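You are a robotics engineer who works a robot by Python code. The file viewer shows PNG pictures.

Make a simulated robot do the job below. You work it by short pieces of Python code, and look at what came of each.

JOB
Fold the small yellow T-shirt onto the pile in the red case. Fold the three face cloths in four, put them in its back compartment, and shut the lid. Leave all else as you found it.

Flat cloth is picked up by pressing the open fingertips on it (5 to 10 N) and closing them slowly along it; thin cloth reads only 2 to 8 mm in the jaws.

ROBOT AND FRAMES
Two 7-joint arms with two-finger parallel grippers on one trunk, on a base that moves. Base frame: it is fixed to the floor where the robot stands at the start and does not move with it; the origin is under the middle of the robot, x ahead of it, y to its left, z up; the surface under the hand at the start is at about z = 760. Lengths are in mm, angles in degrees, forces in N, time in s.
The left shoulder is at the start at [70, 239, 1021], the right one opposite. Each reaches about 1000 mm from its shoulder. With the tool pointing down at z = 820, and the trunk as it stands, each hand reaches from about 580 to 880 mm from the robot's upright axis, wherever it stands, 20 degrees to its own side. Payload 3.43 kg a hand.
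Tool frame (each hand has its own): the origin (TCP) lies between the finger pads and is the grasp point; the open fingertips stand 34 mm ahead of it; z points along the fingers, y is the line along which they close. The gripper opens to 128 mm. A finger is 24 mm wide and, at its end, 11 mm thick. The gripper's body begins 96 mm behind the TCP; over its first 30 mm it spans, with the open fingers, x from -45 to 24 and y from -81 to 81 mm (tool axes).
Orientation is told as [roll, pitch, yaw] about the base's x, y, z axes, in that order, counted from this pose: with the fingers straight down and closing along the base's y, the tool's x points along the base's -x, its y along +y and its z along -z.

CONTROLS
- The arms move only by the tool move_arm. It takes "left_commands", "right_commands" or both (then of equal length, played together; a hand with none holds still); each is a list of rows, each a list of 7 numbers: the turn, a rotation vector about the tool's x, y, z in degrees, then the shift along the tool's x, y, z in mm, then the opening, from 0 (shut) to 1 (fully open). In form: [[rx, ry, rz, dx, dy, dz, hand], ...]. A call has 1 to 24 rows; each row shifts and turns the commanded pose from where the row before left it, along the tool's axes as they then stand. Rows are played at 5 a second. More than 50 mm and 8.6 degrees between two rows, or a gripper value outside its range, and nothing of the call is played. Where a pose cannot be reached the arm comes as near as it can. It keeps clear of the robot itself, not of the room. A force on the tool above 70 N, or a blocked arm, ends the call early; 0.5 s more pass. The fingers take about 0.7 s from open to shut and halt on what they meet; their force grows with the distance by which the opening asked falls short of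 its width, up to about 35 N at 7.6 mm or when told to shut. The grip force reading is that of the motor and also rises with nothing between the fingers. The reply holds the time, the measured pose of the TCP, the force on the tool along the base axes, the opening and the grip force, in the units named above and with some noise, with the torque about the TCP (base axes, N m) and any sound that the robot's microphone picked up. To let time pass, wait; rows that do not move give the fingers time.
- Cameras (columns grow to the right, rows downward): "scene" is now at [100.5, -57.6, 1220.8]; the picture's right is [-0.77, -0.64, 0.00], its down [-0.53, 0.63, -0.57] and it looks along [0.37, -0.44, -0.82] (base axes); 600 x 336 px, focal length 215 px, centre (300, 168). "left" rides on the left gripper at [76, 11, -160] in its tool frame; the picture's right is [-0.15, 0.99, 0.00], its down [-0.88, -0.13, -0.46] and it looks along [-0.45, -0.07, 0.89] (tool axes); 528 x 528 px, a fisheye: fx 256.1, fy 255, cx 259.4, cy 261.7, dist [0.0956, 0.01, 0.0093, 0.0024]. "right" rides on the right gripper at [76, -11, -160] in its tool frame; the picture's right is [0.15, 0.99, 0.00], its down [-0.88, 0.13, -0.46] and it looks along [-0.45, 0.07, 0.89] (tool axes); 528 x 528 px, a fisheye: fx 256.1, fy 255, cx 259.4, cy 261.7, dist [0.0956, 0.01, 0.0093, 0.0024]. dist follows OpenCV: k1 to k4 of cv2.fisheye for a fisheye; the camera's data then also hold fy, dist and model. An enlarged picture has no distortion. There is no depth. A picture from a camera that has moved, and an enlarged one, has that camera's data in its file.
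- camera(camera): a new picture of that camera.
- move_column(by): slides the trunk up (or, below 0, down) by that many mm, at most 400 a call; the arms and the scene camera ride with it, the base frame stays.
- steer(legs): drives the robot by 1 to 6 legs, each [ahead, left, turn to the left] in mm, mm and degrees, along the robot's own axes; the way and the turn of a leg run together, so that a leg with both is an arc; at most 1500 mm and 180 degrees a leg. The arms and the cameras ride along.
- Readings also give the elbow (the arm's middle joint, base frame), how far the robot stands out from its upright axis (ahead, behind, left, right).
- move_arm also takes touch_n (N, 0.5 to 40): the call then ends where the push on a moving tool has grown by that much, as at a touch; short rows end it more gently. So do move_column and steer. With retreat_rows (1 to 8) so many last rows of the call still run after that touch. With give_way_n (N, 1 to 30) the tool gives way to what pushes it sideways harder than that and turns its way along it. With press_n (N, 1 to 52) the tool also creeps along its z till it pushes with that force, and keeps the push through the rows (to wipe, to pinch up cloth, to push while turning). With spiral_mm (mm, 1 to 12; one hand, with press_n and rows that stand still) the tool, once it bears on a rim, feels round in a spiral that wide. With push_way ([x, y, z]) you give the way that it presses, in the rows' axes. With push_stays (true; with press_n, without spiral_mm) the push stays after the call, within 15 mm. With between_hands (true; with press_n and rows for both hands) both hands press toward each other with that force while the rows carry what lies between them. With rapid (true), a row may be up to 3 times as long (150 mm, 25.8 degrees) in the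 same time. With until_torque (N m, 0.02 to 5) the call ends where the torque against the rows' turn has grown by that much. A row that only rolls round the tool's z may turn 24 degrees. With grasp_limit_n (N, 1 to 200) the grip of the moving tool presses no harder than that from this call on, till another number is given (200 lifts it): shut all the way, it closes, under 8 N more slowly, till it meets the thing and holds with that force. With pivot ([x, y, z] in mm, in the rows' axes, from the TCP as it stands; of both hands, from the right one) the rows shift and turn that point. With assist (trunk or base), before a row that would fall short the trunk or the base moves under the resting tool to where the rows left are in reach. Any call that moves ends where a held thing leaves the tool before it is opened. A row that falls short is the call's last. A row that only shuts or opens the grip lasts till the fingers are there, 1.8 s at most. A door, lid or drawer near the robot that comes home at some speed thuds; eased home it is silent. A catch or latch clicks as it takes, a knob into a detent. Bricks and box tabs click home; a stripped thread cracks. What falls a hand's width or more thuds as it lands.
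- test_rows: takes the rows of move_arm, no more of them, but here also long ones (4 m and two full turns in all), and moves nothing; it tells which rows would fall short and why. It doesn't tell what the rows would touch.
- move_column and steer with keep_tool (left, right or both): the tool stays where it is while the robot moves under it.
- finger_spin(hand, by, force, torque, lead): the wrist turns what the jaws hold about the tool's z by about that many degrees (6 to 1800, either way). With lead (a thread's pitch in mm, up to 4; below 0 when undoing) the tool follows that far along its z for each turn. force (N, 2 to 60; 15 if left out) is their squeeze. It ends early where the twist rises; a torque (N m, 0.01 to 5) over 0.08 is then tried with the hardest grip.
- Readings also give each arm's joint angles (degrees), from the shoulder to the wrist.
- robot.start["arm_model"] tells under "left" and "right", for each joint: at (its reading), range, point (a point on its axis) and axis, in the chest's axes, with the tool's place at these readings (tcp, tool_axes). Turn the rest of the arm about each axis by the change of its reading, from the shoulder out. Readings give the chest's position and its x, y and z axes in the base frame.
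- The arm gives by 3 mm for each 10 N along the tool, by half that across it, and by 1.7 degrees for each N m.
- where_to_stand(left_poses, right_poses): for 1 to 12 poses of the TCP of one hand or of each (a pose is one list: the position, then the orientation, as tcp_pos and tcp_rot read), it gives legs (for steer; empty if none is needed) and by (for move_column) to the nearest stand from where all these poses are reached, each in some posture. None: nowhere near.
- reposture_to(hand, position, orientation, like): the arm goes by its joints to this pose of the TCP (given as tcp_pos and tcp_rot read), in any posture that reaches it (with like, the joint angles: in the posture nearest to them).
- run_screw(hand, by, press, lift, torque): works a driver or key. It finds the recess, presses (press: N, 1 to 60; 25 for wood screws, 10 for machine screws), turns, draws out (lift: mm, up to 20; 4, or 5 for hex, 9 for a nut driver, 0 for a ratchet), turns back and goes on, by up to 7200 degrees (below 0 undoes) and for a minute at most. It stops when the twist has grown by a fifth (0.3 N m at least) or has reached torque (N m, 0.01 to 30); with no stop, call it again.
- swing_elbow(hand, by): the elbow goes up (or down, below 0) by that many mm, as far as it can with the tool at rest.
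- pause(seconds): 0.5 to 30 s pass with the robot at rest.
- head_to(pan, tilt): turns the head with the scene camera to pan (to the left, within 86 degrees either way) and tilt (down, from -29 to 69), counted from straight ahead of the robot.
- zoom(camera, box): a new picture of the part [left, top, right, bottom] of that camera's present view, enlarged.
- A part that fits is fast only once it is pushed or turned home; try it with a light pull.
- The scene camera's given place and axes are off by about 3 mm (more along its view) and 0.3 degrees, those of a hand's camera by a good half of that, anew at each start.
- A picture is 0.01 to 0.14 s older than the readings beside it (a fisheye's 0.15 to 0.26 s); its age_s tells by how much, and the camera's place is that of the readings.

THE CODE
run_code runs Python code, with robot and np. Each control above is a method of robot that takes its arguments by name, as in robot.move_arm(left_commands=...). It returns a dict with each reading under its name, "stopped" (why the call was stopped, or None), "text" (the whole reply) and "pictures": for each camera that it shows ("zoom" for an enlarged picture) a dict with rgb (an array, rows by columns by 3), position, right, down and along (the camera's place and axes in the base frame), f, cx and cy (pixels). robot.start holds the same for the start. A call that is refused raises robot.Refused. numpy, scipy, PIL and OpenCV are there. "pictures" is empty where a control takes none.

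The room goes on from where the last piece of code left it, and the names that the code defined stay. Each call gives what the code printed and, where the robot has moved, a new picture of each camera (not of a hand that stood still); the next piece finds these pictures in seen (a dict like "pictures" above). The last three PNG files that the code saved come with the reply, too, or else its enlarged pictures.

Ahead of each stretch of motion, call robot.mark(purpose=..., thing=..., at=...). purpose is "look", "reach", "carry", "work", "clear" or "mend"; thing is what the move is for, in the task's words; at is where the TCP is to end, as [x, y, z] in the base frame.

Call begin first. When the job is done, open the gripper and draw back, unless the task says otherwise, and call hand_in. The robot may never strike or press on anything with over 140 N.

Request:
begin()

```text
The code runs in /workdir/runs/start0.
t: 0.0
left_tcp_pos: [520.9, -41.0, 931.4]
left_tcp_rot: [0.1, 0.0, 0.1]
left_wrist_force: [0.0, 0.0, 0.0]
left_ft_torque: [0.0, 0.0, 0.0]
left_gripper_width: 128.0
left_grip_force: 0.1
left_joint angles: [103.9, 11.7, -84.3, 99.8, -75.2, 95.8, -90.4]
left_elbow: [483.0, 295.0, 1127.0]
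right_tcp_pos: [379.1, -447.7, 933.9]
right_tcp_rot: [0.0, 0.0, 0.0]
right_wrist_force: [0.0, 0.0, 0.0]
right_ft_torque: [0.0, 0.0, 0.0]
right_gripper_width: 128.0
right_grip_force: 0.0
right_joint angles: [149.6, 82.2, -126.3, 128.8, -70.1, 103.2, -133.5]
right_elbow: [129.0, -660.0, 1084.0]
trunk travel left (down, up): [-502.0, 438.0]
robot x, y, heading: [3.9, -1.2, 0.0]
stands out: [580.0, 300.0, 350.0, 740.0]
chest position: [3.4, -2.0, 1021.1]
chest axes: [[1.0, 0.0, -0.0033], [0.0, 1.0, 0.0019], [0.0033, -0.0019, 1.0]]
head pan, tilt: [-49.9, 54.9]
at 0 s; pictures: scene, right, left
```

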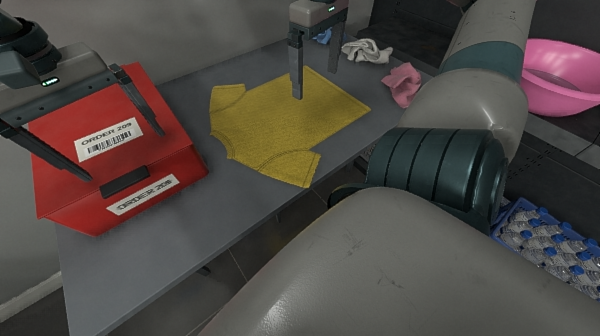

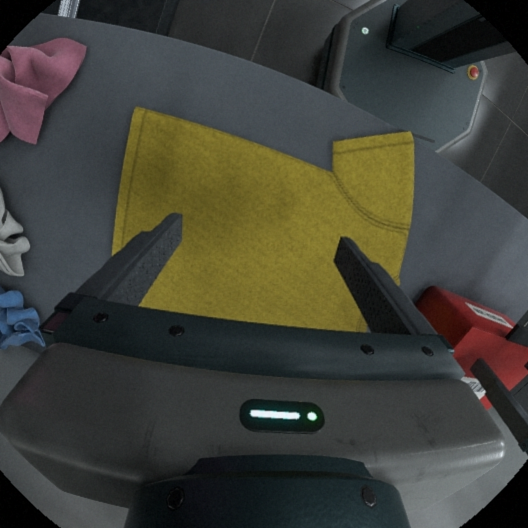

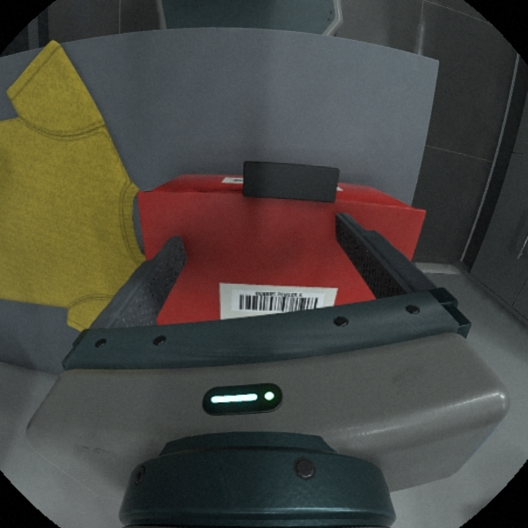

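```python
import json
print(robot.start.keys())
for k,v in robot.start.items():
    if k not in('pictures','text'): print(k, v)
for c,p in robot.start['pictures'].items():
    print(c,{k:v for k,v in p.items() if k!='rgb'})
z=robot.zoom(camera='scene',box=[0,30,240,260])
z=robot.zoom(camera='scene',box=[190,0,440,200])
```

```text
dict_keys(['stopped', 'text', 't', 'left_tcp_pos', 'left_tcp_rot', 'left_wrist_force', 'left_ft_torque', 'left_gripper_width', 'left_grip_force', 'left_joint angles', 'left_elbow', 'right_tcp_pos', 'right_tcp_rot', 'right_wrist_force', 'right_ft_torque', 'right_gripper_width', 'right_grip_force', 'right_joint angles', 'right_elbow', 'trunk travel left (down, up)', 'robot x, y, heading', 'stands out', 'chest position', 'chest axes', 'head pan, tilt', 'pictures', 'arm_model'])
stopped None
t 0.0
left_tcp_pos [520.9, -41.0, 931.4]
left_tcp_rot [0.1, 0.0, 0.1]
left_wrist_force [0.0, 0.0, 0.0]
left_ft_torque [0.0, 0.0, 0.0]
left_gripper_width 128.0
left_grip_force 0.1
left_joint angles [103.9, 11.7, -84.3, 99.8, -75.2, 95.8, -90.4]
left_elbow [483.0, 295.0, 1127.0]
right_tcp_pos [379.1, -447.7, 933.9]
right_tcp_rot [0.0, 0.0, 0.0]
right_wrist_force [0.0, 0.0, 0.0]
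right_ft_torque [0.0, 0.0, 0.0]
right_gripper_width 128.0
right_grip_force 0.0
right_joint angles [149.6, 82.2, -126.3, 128.8, -70.1, 103.2, -133.5]
right_elbow [129.0, -660.0, 1084.0]
trunk travel left (down, up) [-502.0, 438.0]
robot x, y, heading [3.9, -1.2, 0.0]
stands out [580.0, 300.0, 350.0, 740.0]
chest position [3.4, -2.0, 1021.1]
chest axes [[1.0, 0.0, -0.0033], [0.0, 1.0, 0.0019], [0.0033, -0.0019, 1.0]]
head pan, tilt [-49.9, 54.9]
arm_model {'left': {'at': [103.88, 11.73, -84.33, 99.81, -75.24, 95.82, -90.44], 'range': [[-66.0, 170.0], [-23.0, 147.0], [-147.0, 147.0], [2.0, 144.0], [-164.0, 164.0], [-115.0, 115.0], [-172.0, 172.0]], 'point': [[66.6, 165.2, 0.3], [66.6, 241.4, 0.1], [188.7, 267.6, 30.7], [479.1, 296.9, 106.7], [511.5, 190.9, 126.4], [513.3, -36.7, 150.2], [513.6, -36.9, 95.2]], 'axis': [[0.0, -1.0, 0.0019], [-0.243, 0.0019, 0.97], [-0.9498, -0.2038, -0.2376], [0.2613, -0.0985, -0.9602], [-0.0079, 0.9945, -0.1042], [0.9999, 0.0086, 0.006], [-0.006, 0.0028, 1.0]], 'slides': [False, False, False, False, False, False, False], 'tcp': [514.7, -37.4, -85.8], 'tool_axes': [[-1.0, -0.0009, -0.006], [-0.0009, 1.0, -0.0028], [0.006, -0.0028, -1.0]]}, 'right': {'at': [149.59, 82.19, -126.34, 128.81, -70.07, 103.18, -133.51], 'range': [[-66.0, 170.0], [-23.0, 147.0], [-147.0, 147.0], [2.0, 144.0], [-164.0, 164.0], [-115.0, 115.0], [-172.0, 172.0]], 'point': [[66.6, -161.3, 0.9], [66.6, -237.5, 1.0], [75.4, -364.8, 16.4], [125.7, -658.2, 64.9], [218.3, -605.0, 100.7], [371.4, -443.3, 153.3], [371.8, -443.5, 98.3]], 'axis': [[0.0, -1.0, 0.0019], [0.8641, -0.001, -0.5033], [0.0684, -0.9905, 0.1193], [-0.4005, 0.0823, 0.9126], [0.6692, 0.7066, 0.2299], [-0.725, 0.6887, -0.0067], [0.0062, -0.0032, -1.0]], 'slides': [False, False, False, False, False, False, False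], 'tcp': [372.9, -444.1, -82.7], 'tool_axes': [[-1.0, 0.0004, -0.0062], [0.0004, 1.0, -0.0032], [0.0062, -0.0032, -1.0]]}}
scene {'position': array([ 100.5,  -57.6, 1220.8]), 'right': array([-0.765 , -0.644 ,  0.0013]), 'down': array([-0.5288,  0.6271, -0.5719]), 'along': array([ 0.3675, -0.4382, -0.8203]), 'f': 215.3, 'cx': 300.0, 'cy': 168.0, 'age_s': 0.113}
right {'position': array([ 303. , -459.1, 1093.8]), 'right': array([-1.452e-01,  9.894e-01,  4.000e-04]), 'down': array([0.8811, 0.1291, 0.4551]), 'along': array([ 0.4502,  0.0665, -0.8905]), 'f': 256.1, 'cx': 259.4, 'cy': 261.7, 'fy': 255.0, 'dist': array([0.0956, 0.01  , 0.0093, 0.0024]), 'model': 'fisheye', 'age_s': 0.236}
left {'position': array([ 444.7,  -30.9, 1091. ]), 'right': array([1.465e-01, 9.893e-01, 5.000e-04]), 'down': array([ 0.8809, -0.1307,  0.4548]), 'along': array([ 0.45  , -0.0662, -0.8906]), 'f': 256.1, 'cx': 259.4, 'cy': 261.7, 'fy': 255.0, 'dist': array([0.0956, 0.01  , 0.0093, 0.0024]), 'model': 'fisheye', 'age_s': 0.252}
at 0 s; pictures: 002_zoom.png, 003_zoom.png
```

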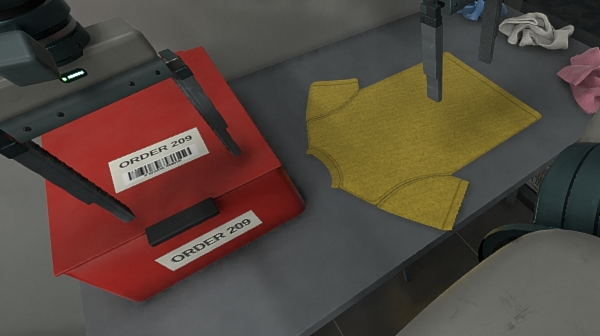

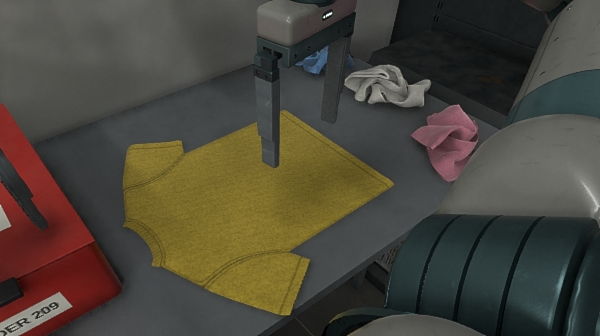

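```python
import cv2, numpy as np
from PIL import Image
from scipy.spatial.transform import Rotation as Rot
np.set_printoptions(precision=1,suppress=True)
def ray(p,u,v):
    if p.get('model')=='fisheye':
        K=np.array([[p['f'],0,p['cx']],[0,p['fy'],p['cy']],[0,0,1]])
        x=(u-p['cx'])/p['f']; y=(v-p['cy'])/p['fy']; td=np.hypot(x,y); k=p['dist']; t=td
        for i in range(20):
            f=t*(1+k[0]*t**2+k[1]*t**4+k[2]*t**6+k[3]*t**8)-td
            df=1+3*k[0]*t**2+5*k[1]*t**4+7*k[2]*t**6+9*k[3]*t**8
            t-=f/df
        s=np.sin(t)/max(td,1e-9)
        d=np.array([x*s,y*s,np.cos(t)])
    else:
        d=np.array([(u-p['cx'])/p['f'],(v-p['cy'])/p.get('fy',p['f']),1.])
    D=d[0]*np.array(p['right'])+d[1]*np.array(p['down'])+d[2]*np.array(p['along'])
    return np.array(p['position'],float),D/np.linalg.norm(D)
def hit(p,u,v,z=760):
    o,d=ray(p,u,v); return o+d*(z-o[2])/d[2]
def proj(p,P):
    P=np.asarray(P,float)-np.array(p['position'])
    x=P@np.array(p['right']);y=P@np.array(p['down']);z=P@np.array(p['along'])
    if p.get('model')=='fisheye':
        r=np.hypot(x,y); t=np.arctan2(r,z); k=p['dist']
        td=t*(1+k[0]*t**2+k[1]*t**4+k[2]*t**6+k[3]*t**8)
        return np.stack([p['cx']+p['f']*td*x/np.maximum(r,1e-9),p['cy']+p['fy']*td*y/np.maximum(r,1e-9)],-1)
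    z=np.where(z>1,z,1e-6)
    return np.stack([p['cx']+p['f']*x/z,p['cy']+p.get('fy',p['f'])*y/z],-1)
def tri(*obs):
    A=np.zeros((3,3));b=np.zeros(3);rs=[]
    for p,u,v in obs:
        o,d=ray(p,u,v);M=np.eye(3)-np.outer(d,d);A+=M;b+=M@o;rs.append((o,M))
    X=np.linalg.solve(A,b)
    return X,[round(float(np.linalg.norm(M@(X-o))),1) for o,M in rs]
def ortho(p,x0,x1,y0,y1,z=760,s=1.0,name=None,grid=50,ret=False):
    # picture: up = +x, left = +y
    xs=np.arange(x1,x0,-1/s); ys=np.arange(y1,y0,-1/s)
    X,Y=np.meshgrid(xs,ys,indexing='ij')
    uv=proj(p,np.stack([X,Y,np.full_like(X,z)],-1)).astype(np.float32)
    im=cv2.remap(np.ascontiguousarray(p['rgb']),uv[...,0],uv[...,1],cv2.INTER_CUBIC)
    raw=im.copy()
    if grid:
        ov=im.copy()
        for x in range(int(np.ceil(x0/grid)*grid),int(x1)+1,grid):
            r=int(round((x1-x)*s)); cv2.line(ov,(0,r),(im.shape[1],r),(255,255,255),1)
        for y in range(int(np.ceil(y0/grid)*grid),int(y1)+1,grid):
            c=int(round((y1-y)*s)); cv2.line(ov,(c,0),(c,im.shape[0]),(255,255,255),1)
        im=cv2.addWeighted(im,0.8,ov,0.2,0)
        for x in range(int(np.ceil(x0/grid)*grid),int(x1)+1,grid):
            r=int(round((x1-x)*s)); cv2.putText(im,str(x),(2,r-2),0,0.38,(0,255,255),1)
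        for y in range(int(np.ceil(y0/grid)*grid),int(y1)+1,grid):
            c=int(round((y1-y)*s)); cv2.putText(im,str(y),(c+2,11),0,0.38,(0,255,255),1)
    if name: Image.fromarray(im).save(name)
    return raw if ret else None
def big(p,name,k=2,box=None,gain=1.0):
    im=p['rgb']
    if box: im=im[box[1]:box[3],box[0]:box[2]]
    im=cv2.resize(im,None,fx=k,fy=k,interpolation=cv2.INTER_CUBIC)
    im=np.clip(im.astype(float)*gain,0,255).astype(np.uint8)
    Image.fromarray(im).save(name)
S0=robot.start['pictures']
ortho(S0['scene'],150,900,-1000,300,name='o1.png',s=0.9)
ortho(S0['right'],150,900,-1000,300,name='o2.png',s=0.9)
ortho(S0['left'],150,900,-1000,300,name='o3.png',s=0.9)
```

```text
at 0 s; pictures: o1.png, o2.png, o3.png
```

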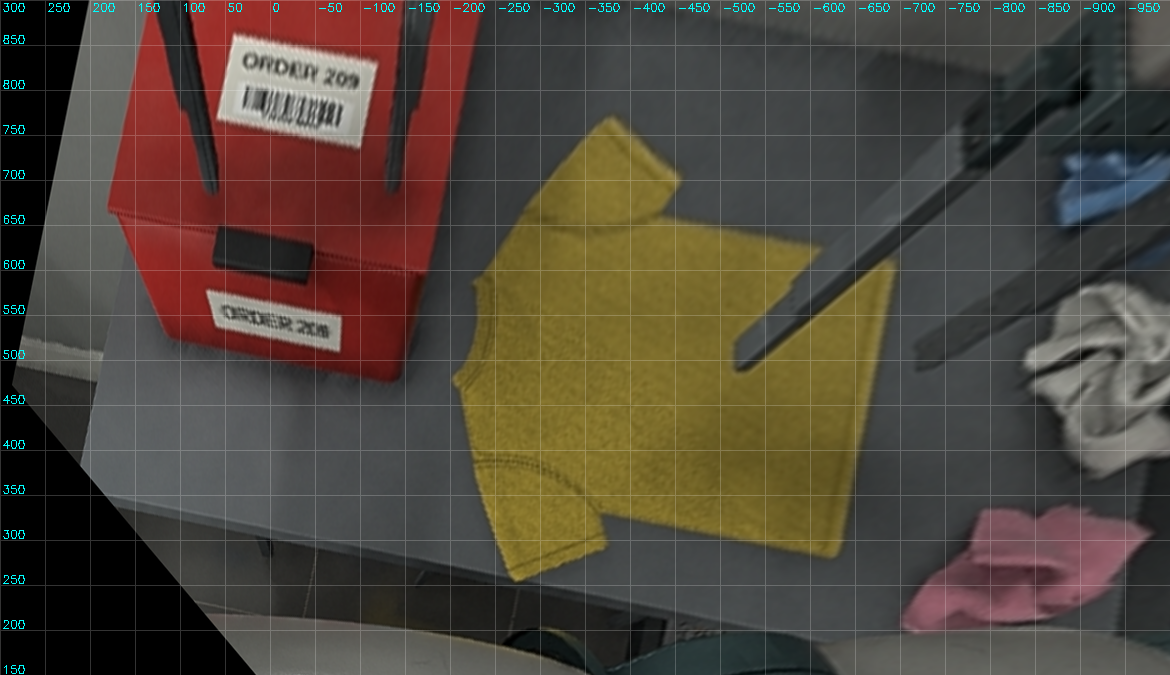

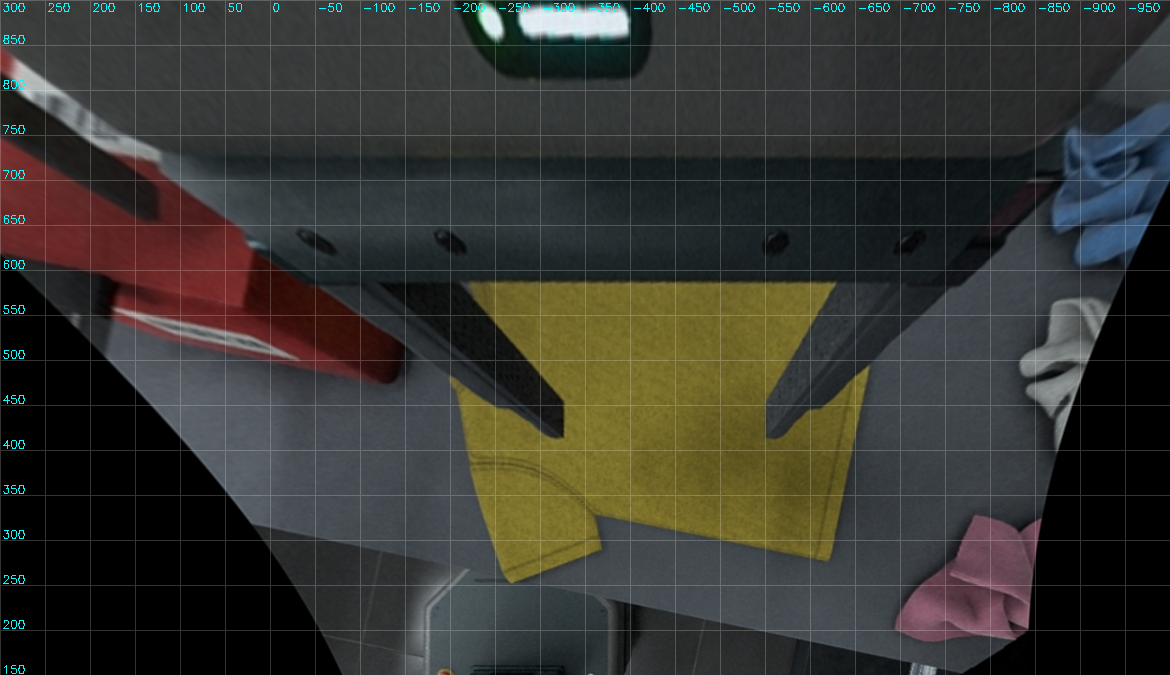

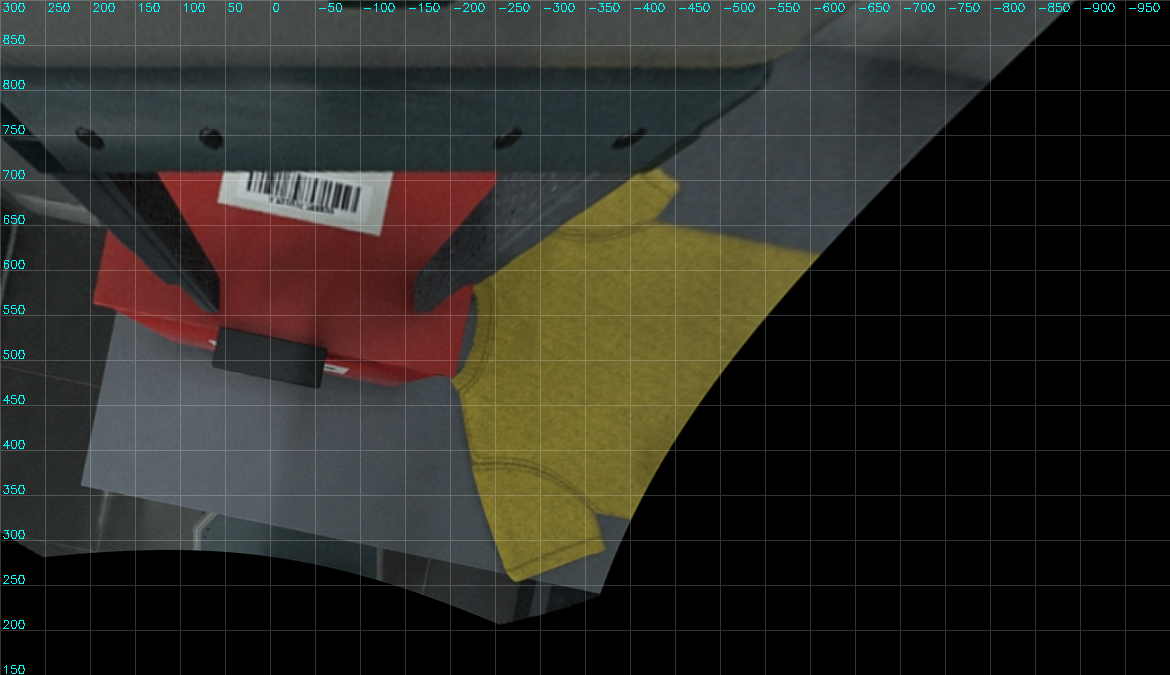

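```python
big(S0['scene'],'a.png',k=5,box=[10,40,230,250])
big(S0['left'],'b.png',k=3,box=[110,130,450,340])
za=robot.zoom(camera='scene',box=[80,140,200,220])
Image.fromarray(za['pictures']['zoom']['rgb']).resize((1200,672)).save('c.png')
```

```text
at 0 s; pictures: a.png, b.png, c.png
```

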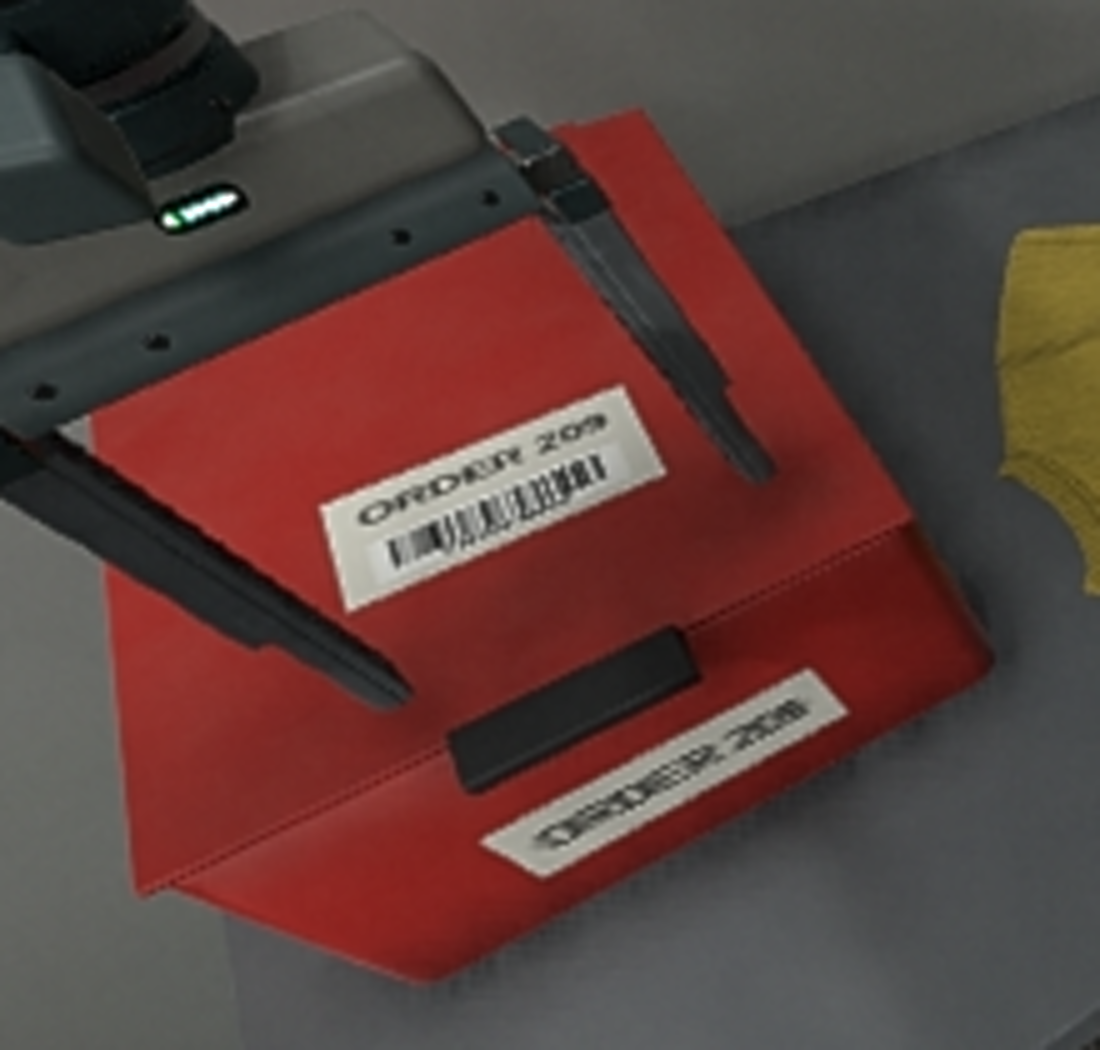

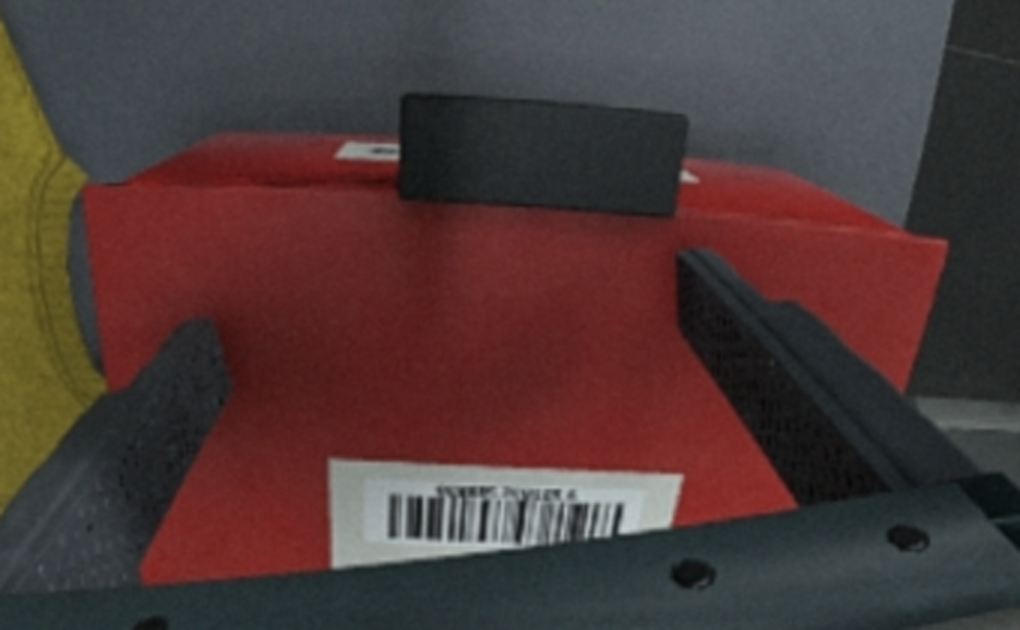

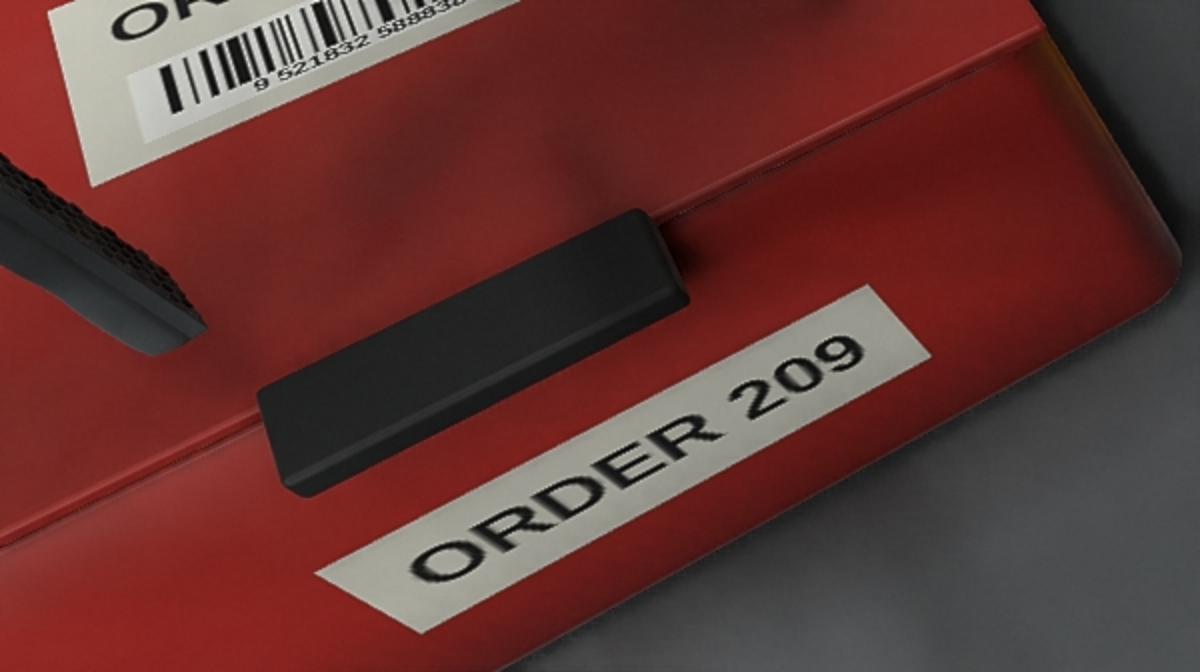

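```python
sc=S0['scene'];lc=S0['left'];rc=S0['right']
def A(u,v): return (sc,10+(u+.5)/5-.5,40+(v+.5)/5-.5)
def B(u,v): return (lc,110+(u+.5)/3-.5,130+(v+.5)/3-.5)
print('lid FL',tri(A(135,890),B(948,241)))
print('lid FR',tri(A(912,516),B(83,186)))
print('tab back L',tri(A(447,735),B(675,215)))
print('tab back R',tri(A(677,625),B(399,198)))
print('tab front L',tri(A(463,783),B(688,116)))
print('tab front R',tri(A(698,668),B(402,95)))
print('label FL',tri(A(346,612),B(684,474)))
print('label FR',tri(A(666,471),B(329,459)))
for z in (860,870,880):
  print(z,hit(*A(640,108),z=z),hit(*A(912,516),z=z),hit(*A(135,890),z=z))
print(hit(*A(425,985)),hit(*A(995,660)))
# shirt corners
print(tri((sc,371,110),(rc,135,106)),tri((sc,309,188),(rc,411,131),(lc,53,40)),tri((sc,321,154),(rc,333,141),(lc,7,92)))
```

```text
lid FL (array([521.1, 116.9, 879.9]), [2.0, 2.0])
lid FR (array([ 468.5, -142.4,  879. ]), [0.7, 0.7])
tab back L (array([502.9,  25.8, 882.3]), [1.0, 1.0])
tab back R (array([487.9, -51.1, 881.2]), [0.0, 0.0])
tab front L (array([475.1,  29.7, 885.1]), [0.8, 0.8])
tab front R (array([460.2, -45.9, 883.4]), [0.4, 0.4])
label FL (array([590.4,  27.5, 882.5]), [1.4, 1.4])
label FR (array([566.6, -88.2, 883.4]), [0.6, 0.6])
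860 [ 910.5 -234.5  860. ] [ 489.6 -147.8  860. ] [547.5 129.4 860. ]
870 [ 888.  -229.6  870. ] [ 478.8 -145.3  870. ] [535.1 124.2 870. ]
880 [ 865.6 -224.6  880. ] [ 468.  -142.8  880. ] [522.8 119.  880. ]
[526.9 115.  760. ] [ 479.7 -143.2  760. ]
(array([ 277. , -617.7,  765.4]), [0.4, 0.4]) (array([ 253.1, -269.7,  762.1]), [2.7, 2.4, 3.0]) (array([ 290.8, -369.9,  763.7]), [3.3, 1.4, 2.9])
at 0 s; pictures: none, as the robot has not moved
```

```python
robot.mark(purpose='look',thing='red case and the wall behind it',at=[521,-41,931])
r=robot.head_to(pan=-25,tilt=25)
print(r['text'])
H1=r['pictures'].get('scene') or robot.camera(camera='scene')['pictures']['scene']
big(H1,'a.png',k=2,gain=1.3)
ortho(rc,-700,900,-1500,500,z=0,s=0.5,name='b.png',grid=100)
ortho(sc,-700,1200,-2000,500,z=0,s=0.45,name='c.png',grid=100)
```

```text
t: 1.4
left_tcp_pos: [521.3, -41.2, 931.5]
left_tcp_rot: [0.1, 0.1, 0.0]
left_wrist_force: [0.0, -0.3, 0.3]
left_ft_torque: [0.05, 0.0, 0.01]
left_gripper_width: 128.0
left_grip_force: 0.0
left_joint angles: [103.9, 11.7, -84.3, 99.6, -75.2, 95.9, -90.5]
left_elbow: [483.0, 294.0, 1127.0]
right_tcp_pos: [379.5, -447.9, 933.7]
right_tcp_rot: [0.1, 0.1, 0.0]
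right_wrist_force: [-0.2, 0.0, 0.1]
right_ft_torque: [0.0, -0.02, 0.0]
right_gripper_width: 128.0
right_grip_force: 0.0
right_joint angles: [149.5, 82.2, -126.4, 128.7, -70.1, 103.1, -133.6]
right_elbow: [129.0, -660.0, 1084.0]
trunk travel left (down, up): [-502.0, 438.0]
robot x, y, heading: [3.9, -1.2, 0.0]
stands out: [580.0, 300.0, 350.0, 740.0]
chest position: [3.4, -2.0, 1021.1]
chest axes: [[1.0, 0.0, -0.0033], [0.0, 1.0, 0.0019], [0.0033, -0.0019, 1.0]]
head pan, tilt: [-25.1, 24.9]
at 1 s; pictures: scene, a.png, b.png, c.png
```

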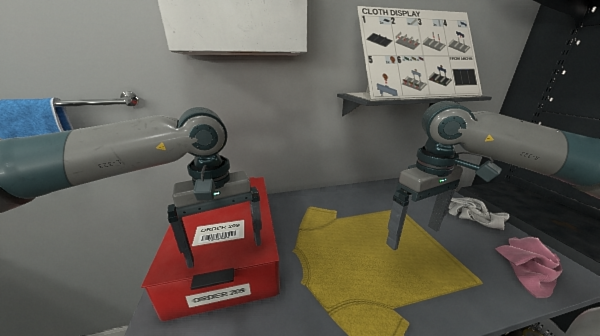

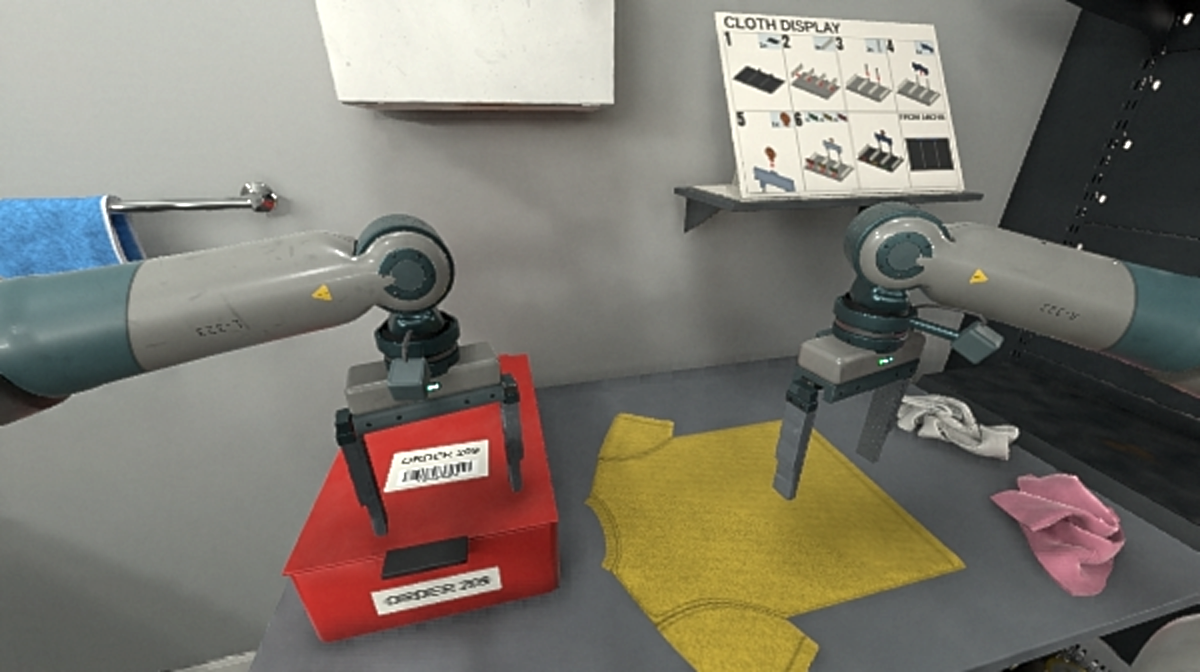

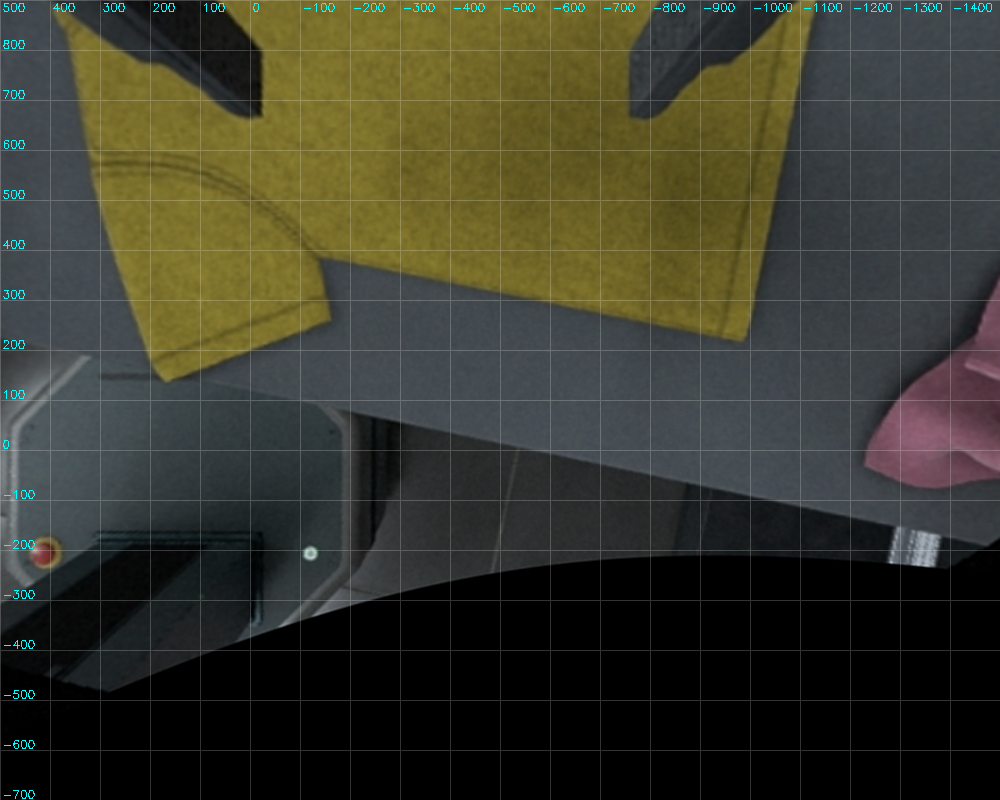

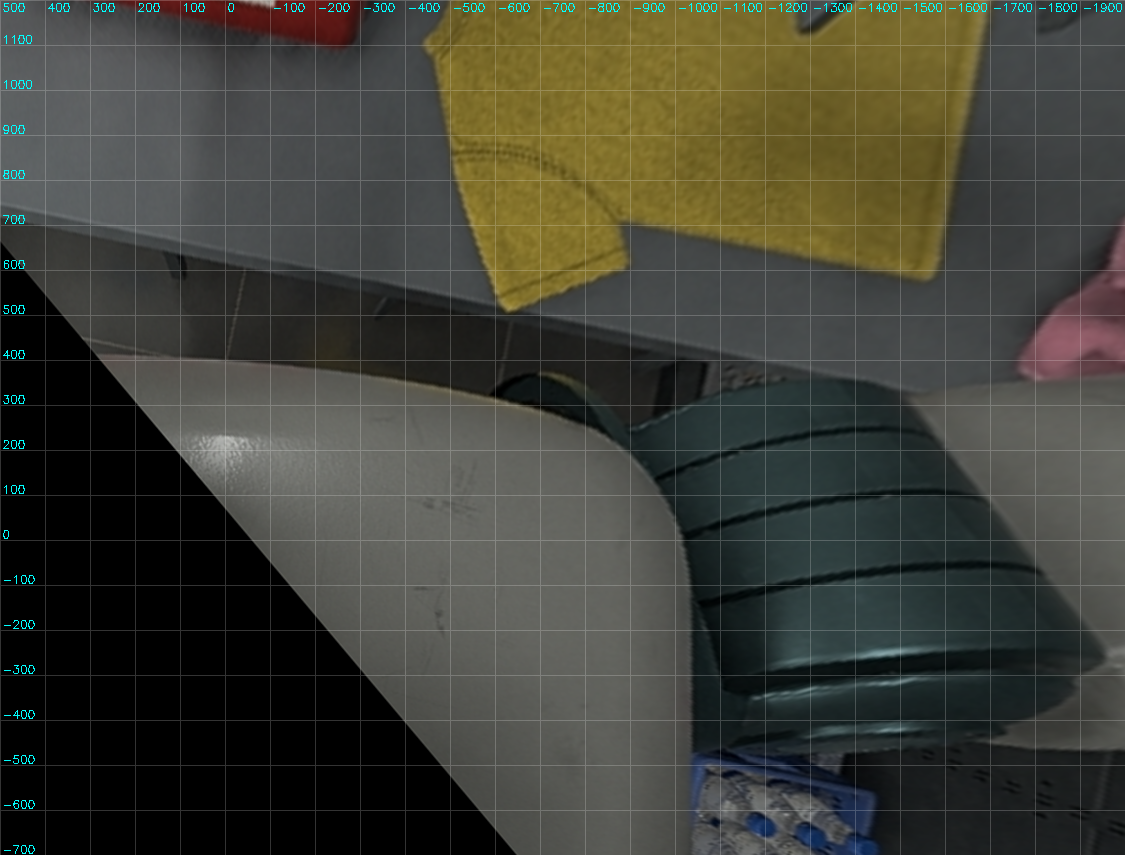

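```python
TH=np.radians(-11.5)
ea=np.array([np.cos(TH),np.sin(TH),0]);eb=np.array([-np.sin(TH),np.cos(TH),0]);ez=np.array([0,0,1.])
def W(a,b,z): return a*ea+b*eb+z*ez
def T(P): P=np.asarray(P,float);return np.stack([P@ea,P@eb,P[...,2]],-1)
def hita(p,u,v,a):
    o,d=ray(p,u,v);return T(o+d*(a-o@ea)/(d@ea))
print('skirt',T(hit(sc,0,322,0)),T(hit(sc,62,284,0)))
print('table back',T(hit(H1,270,193)),T(hit(H1,395,179)))
print('table right',T(hit(H1,470,190)),T(hit(H1,598,280)))
print('table front',T(hit(H1,510,325)),T(hit(lc,438,60)),T(hit(lc,160,28)))
for a in (900,1000,1100,1200): print(a,hita(H1,170,51,a),hita(H1,306,52,a),hita(H1,190,56,a),hita(H1,300,55,a),hita(H1,338,95,a),hita(H1,490,98,a))
z=robot.zoom(camera='scene',box=[140,0,340,112]);Image.fromarray(z['pictures']['zoom']['rgb']).resize((1200,672)).save('a.png')
z=robot.zoom(camera='scene',box=[420,180,600,310]);Image.fromarray(z['pictures']['zoom']['rgb']).resize((1200,672)).save('b.png')
z=robot.zoom(camera='scene',box=[220,160,320,216]);Image.fromarray(z['pictures']['zoom']['rgb']).resize((1200,672)).save('c.png')
```

```text
skirt [ 955.8 1054.2    0. ] [961.  811.1   0. ]
table back [966.2 -75.9 760. ] [ 951.2 -694.7  760. ]
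table right [ 778.5 -958.7  760. ] [ 334.2 -861.2  760. ]
table front [ 305.5 -519.1  760. ] [312.  277.3 760. ] [309.1 -65.1 760. ]
900 [ 900.   180.8 1305.4] [ 900.  -216.3 1307.9] [ 900.   131.  1293.3] [ 900.  -196.5 1299.2] [ 900.  -337.  1173.2] [  900.  -1048.5  1141.7]
1000 [1000.   206.4 1310.8] [1000.  -243.1 1313.6] [1000.   150.1 1297.1] [1000.  -220.7 1303.8] [1000.  -379.7 1161.1] [ 1000.  -1185.3  1125.5]
1100 [1100.   232.1 1316.1] [1100.  -270.  1319.4] [1100.   169.2 1300.9] [1100.  -244.9 1308.3] [1100.  -422.5 1149.1] [ 1100.  -1322.   1109.2]
1200 [1200.   257.7 1321.5] [1200.  -296.8 1325.1] [1200.   188.2 1304.7] [1200.  -269.1 1312.9] [1200.  -465.2 1137. ] [ 1200.  -1458.8  1093. ]
at 1 s; pictures: a.png, b.png, c.png
```

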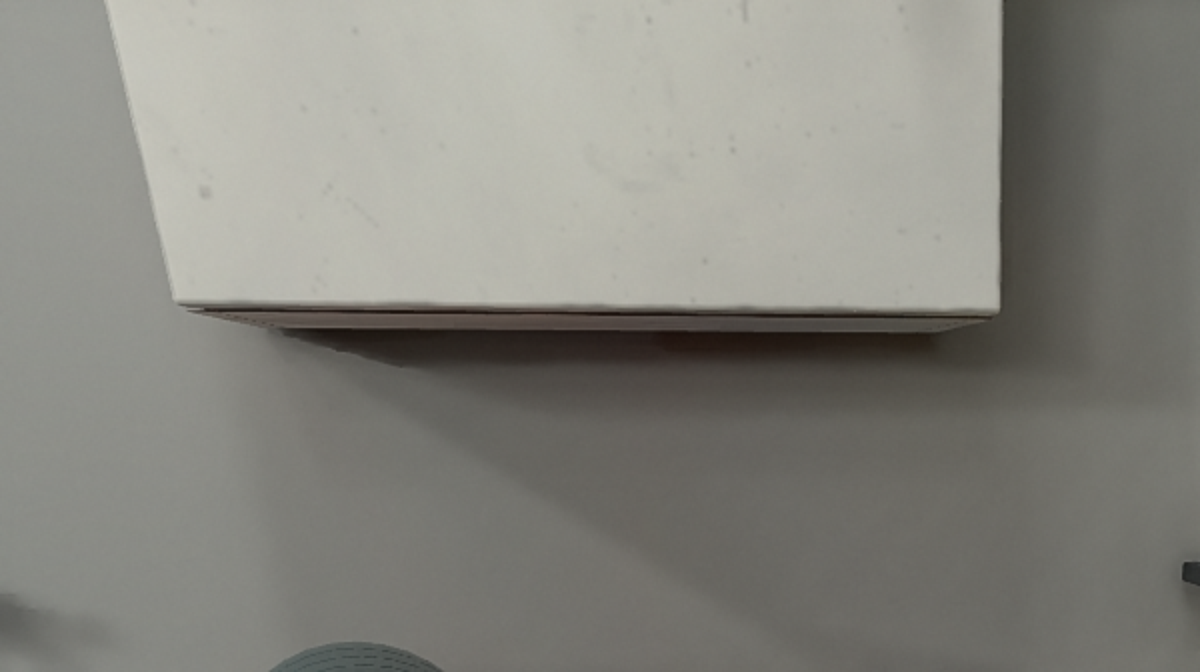

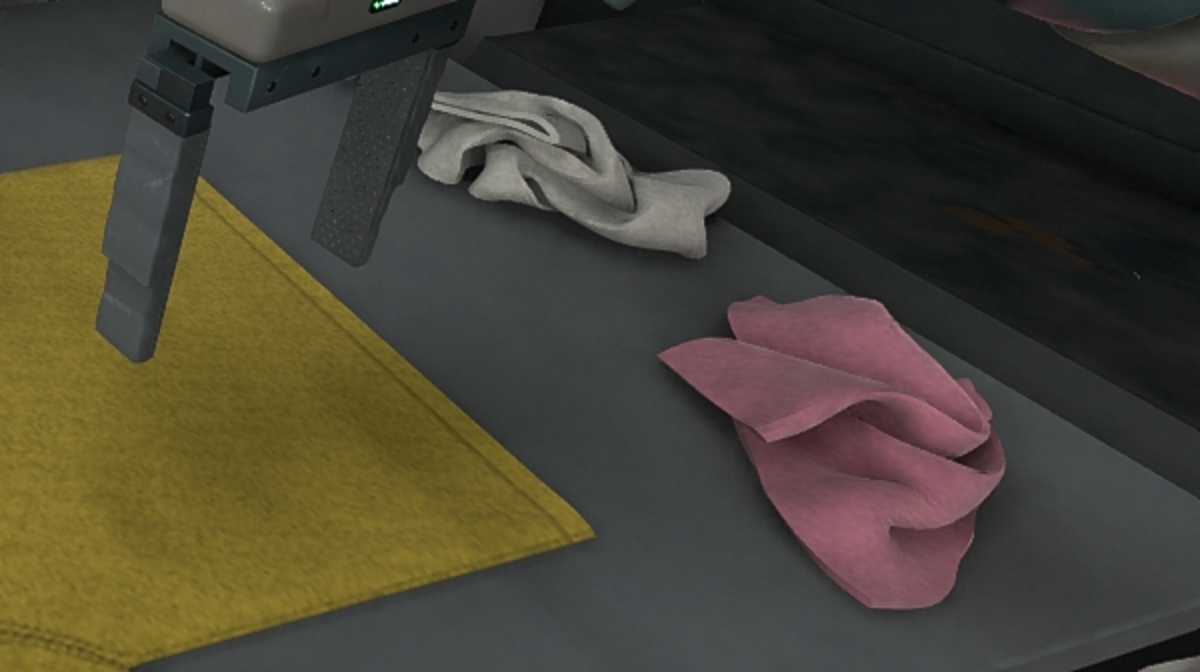

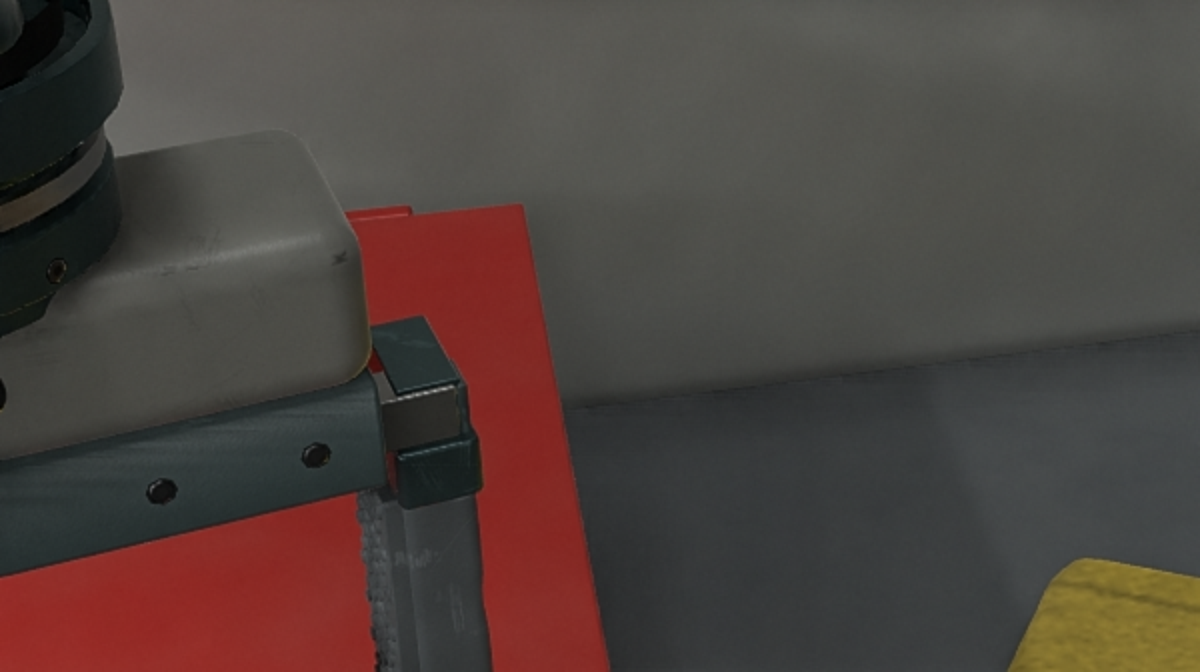

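```python
def Z(box,cam='scene',name=None,k=2,gain=1.0):
    p=robot.zoom(camera=cam,box=box)['pictures']['zoom']
    q=dict(p);q['rgb']=np.clip(cv2.resize(p['rgb'],None,fx=k,fy=k,interpolation=cv2.INTER_CUBIC)*float(gain),0,255).astype(np.uint8)
    q['f']=p['f']*k;q['cx']=(p['cx']+.5)*k-.5;q['cy']=(p['cy']+.5)*k-.5
    if 'fy' in q:q['fy']=p['fy']*k
    if name: Image.fromarray(q['rgb']).save(name)
    return q
za=Z([140,0,340,112]);zc=Z([220,160,320,216])
for z in (878,882,886):print('lid back',T(hit(zc,524,205,z)),T(hit(zc,410,210,z+3)))
print('wall',T(hit(zc,570,408)),T(hit(zc,1199,332)))
for a in (960,970): print('cab back',hita(za,275,327,a),hita(za,935,333,a))
for a in (760,780,800,820): print('cab front',hita(za,175,302,a),hita(za,998,315,a))
zd=Z([135,240,295,330],name='a.png')
```

```text
lid back [896.5 -50.4 878. ] [895.8 -14.4 881. ]
lid back [888.7 -50.  882. ] [887.9 -14.4 885. ]
lid back [880.9 -49.6 886. ] [880.1 -14.4 889. ]
wall [960.9 -64.2 760. ] [ 958.8 -305.   760. ]
cab back [ 960.   153.8 1299.8] [ 960.  -196.  1300.5]
cab back [ 970.   155.8 1300.2] [ 970.  -198.2 1300.9]
cab front [ 760.   146.4 1299.3] [ 760.  -179.5 1298.9]
cab front [ 780.   151.6 1300.4] [ 780.  -184.8 1300.1]
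cab front [ 800.   156.8 1301.6] [ 800.  -190.2 1301.2]
cab front [ 820.   162.  1302.7] [ 820.  -195.6 1302.3]
at 1 s; pictures: a.png
```

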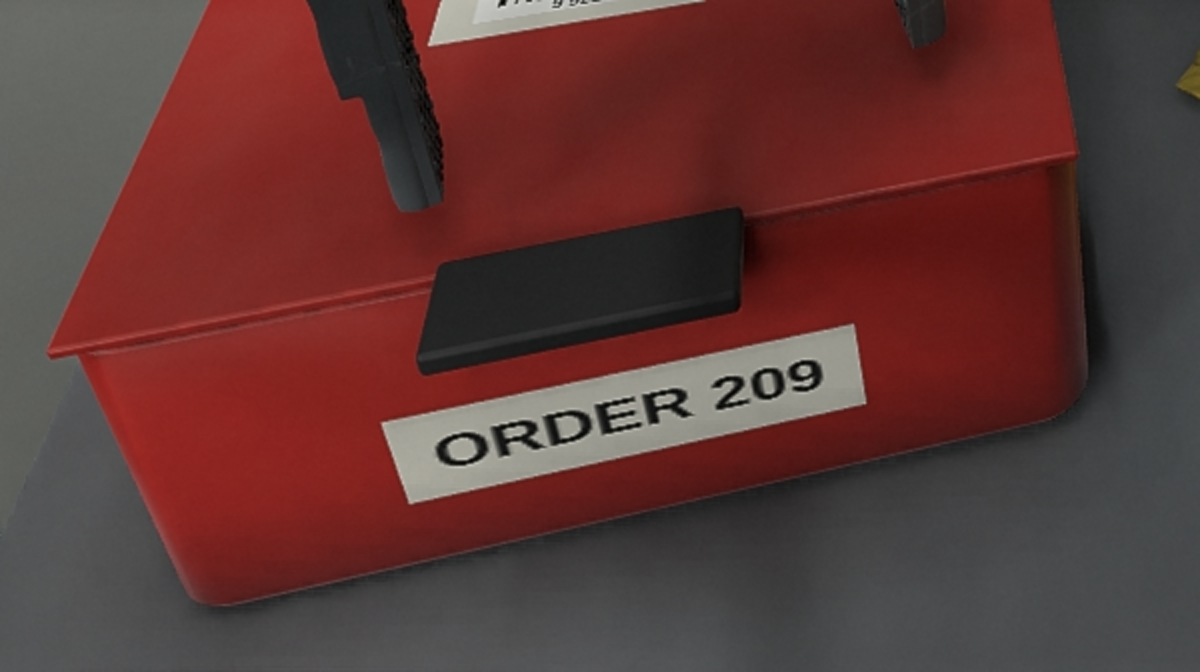

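```python
zl=Z([225,145,360,215],cam='left',name='a.png')
print(zl['rgb'].shape)
for z in (878,880,882,884):
    print(z,'lidFL',T(hit(zd,49,351,z)),'FR',T(hit(zd,1077,153,z)))
    print('   tab',T(hit(zd,438,265,z+3)),T(hit(zd,742,209,z+3)),T(hit(zd,417,355,z+3)),T(hit(zd,741,291,z+3)))
print('bottom',T(hit(zd,225,605)),T(hit(zd,1050,420)))
for a in (486,488,490): print(hita(zd,225,605,a),hita(zd,1050,420,a))
print(hita(zd,423,360,461),hita(zd,425,375,461))
```

```text
(1056, 1056, 3)
878 lidFL [488.1 220.7 878. ] FR [488.  -48.6 878. ]
   tab [489.1 126.4 881. ] [488.3  46.5 881. ] [461.9 126.3 881. ] [461.4  45.9 881. ]
880 lidFL [486.3 219.5 880. ] FR [486.2 -48.4 880. ]
   tab [487.3 125.6 883. ] [486.5  46.2 883. ] [460.2 125.6 883. ] [459.8  45.6 883. ]
882 lidFL [484.5 218.2 882. ] FR [484.4 -48.2 882. ]
   tab [485.5 124.9 885. ] [484.7  45.9 885. ] [458.5 124.9 885. ] [458.1  45.3 885. ]
884 lidFL [482.7 217.  884. ] FR [482.7 -48.  884. ]
   tab [483.7 124.2 887. ] [482.9  45.6 887. ] [456.9 124.1 887. ] [456.4  45.  887. ]
bottom [490.1 208.4 760. ] [489.2 -34.9 760. ]
[486.  205.8 765.9] [486.  -34.7 764.7]
[488.  207.1 763. ] [488.  -34.8 761.8]
[490.  208.3 760.1] [490.  -34.9 758.8]
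[461.  124.9 879.8] [461.  125.6 874.2]
at 1 s; pictures: a.png
```

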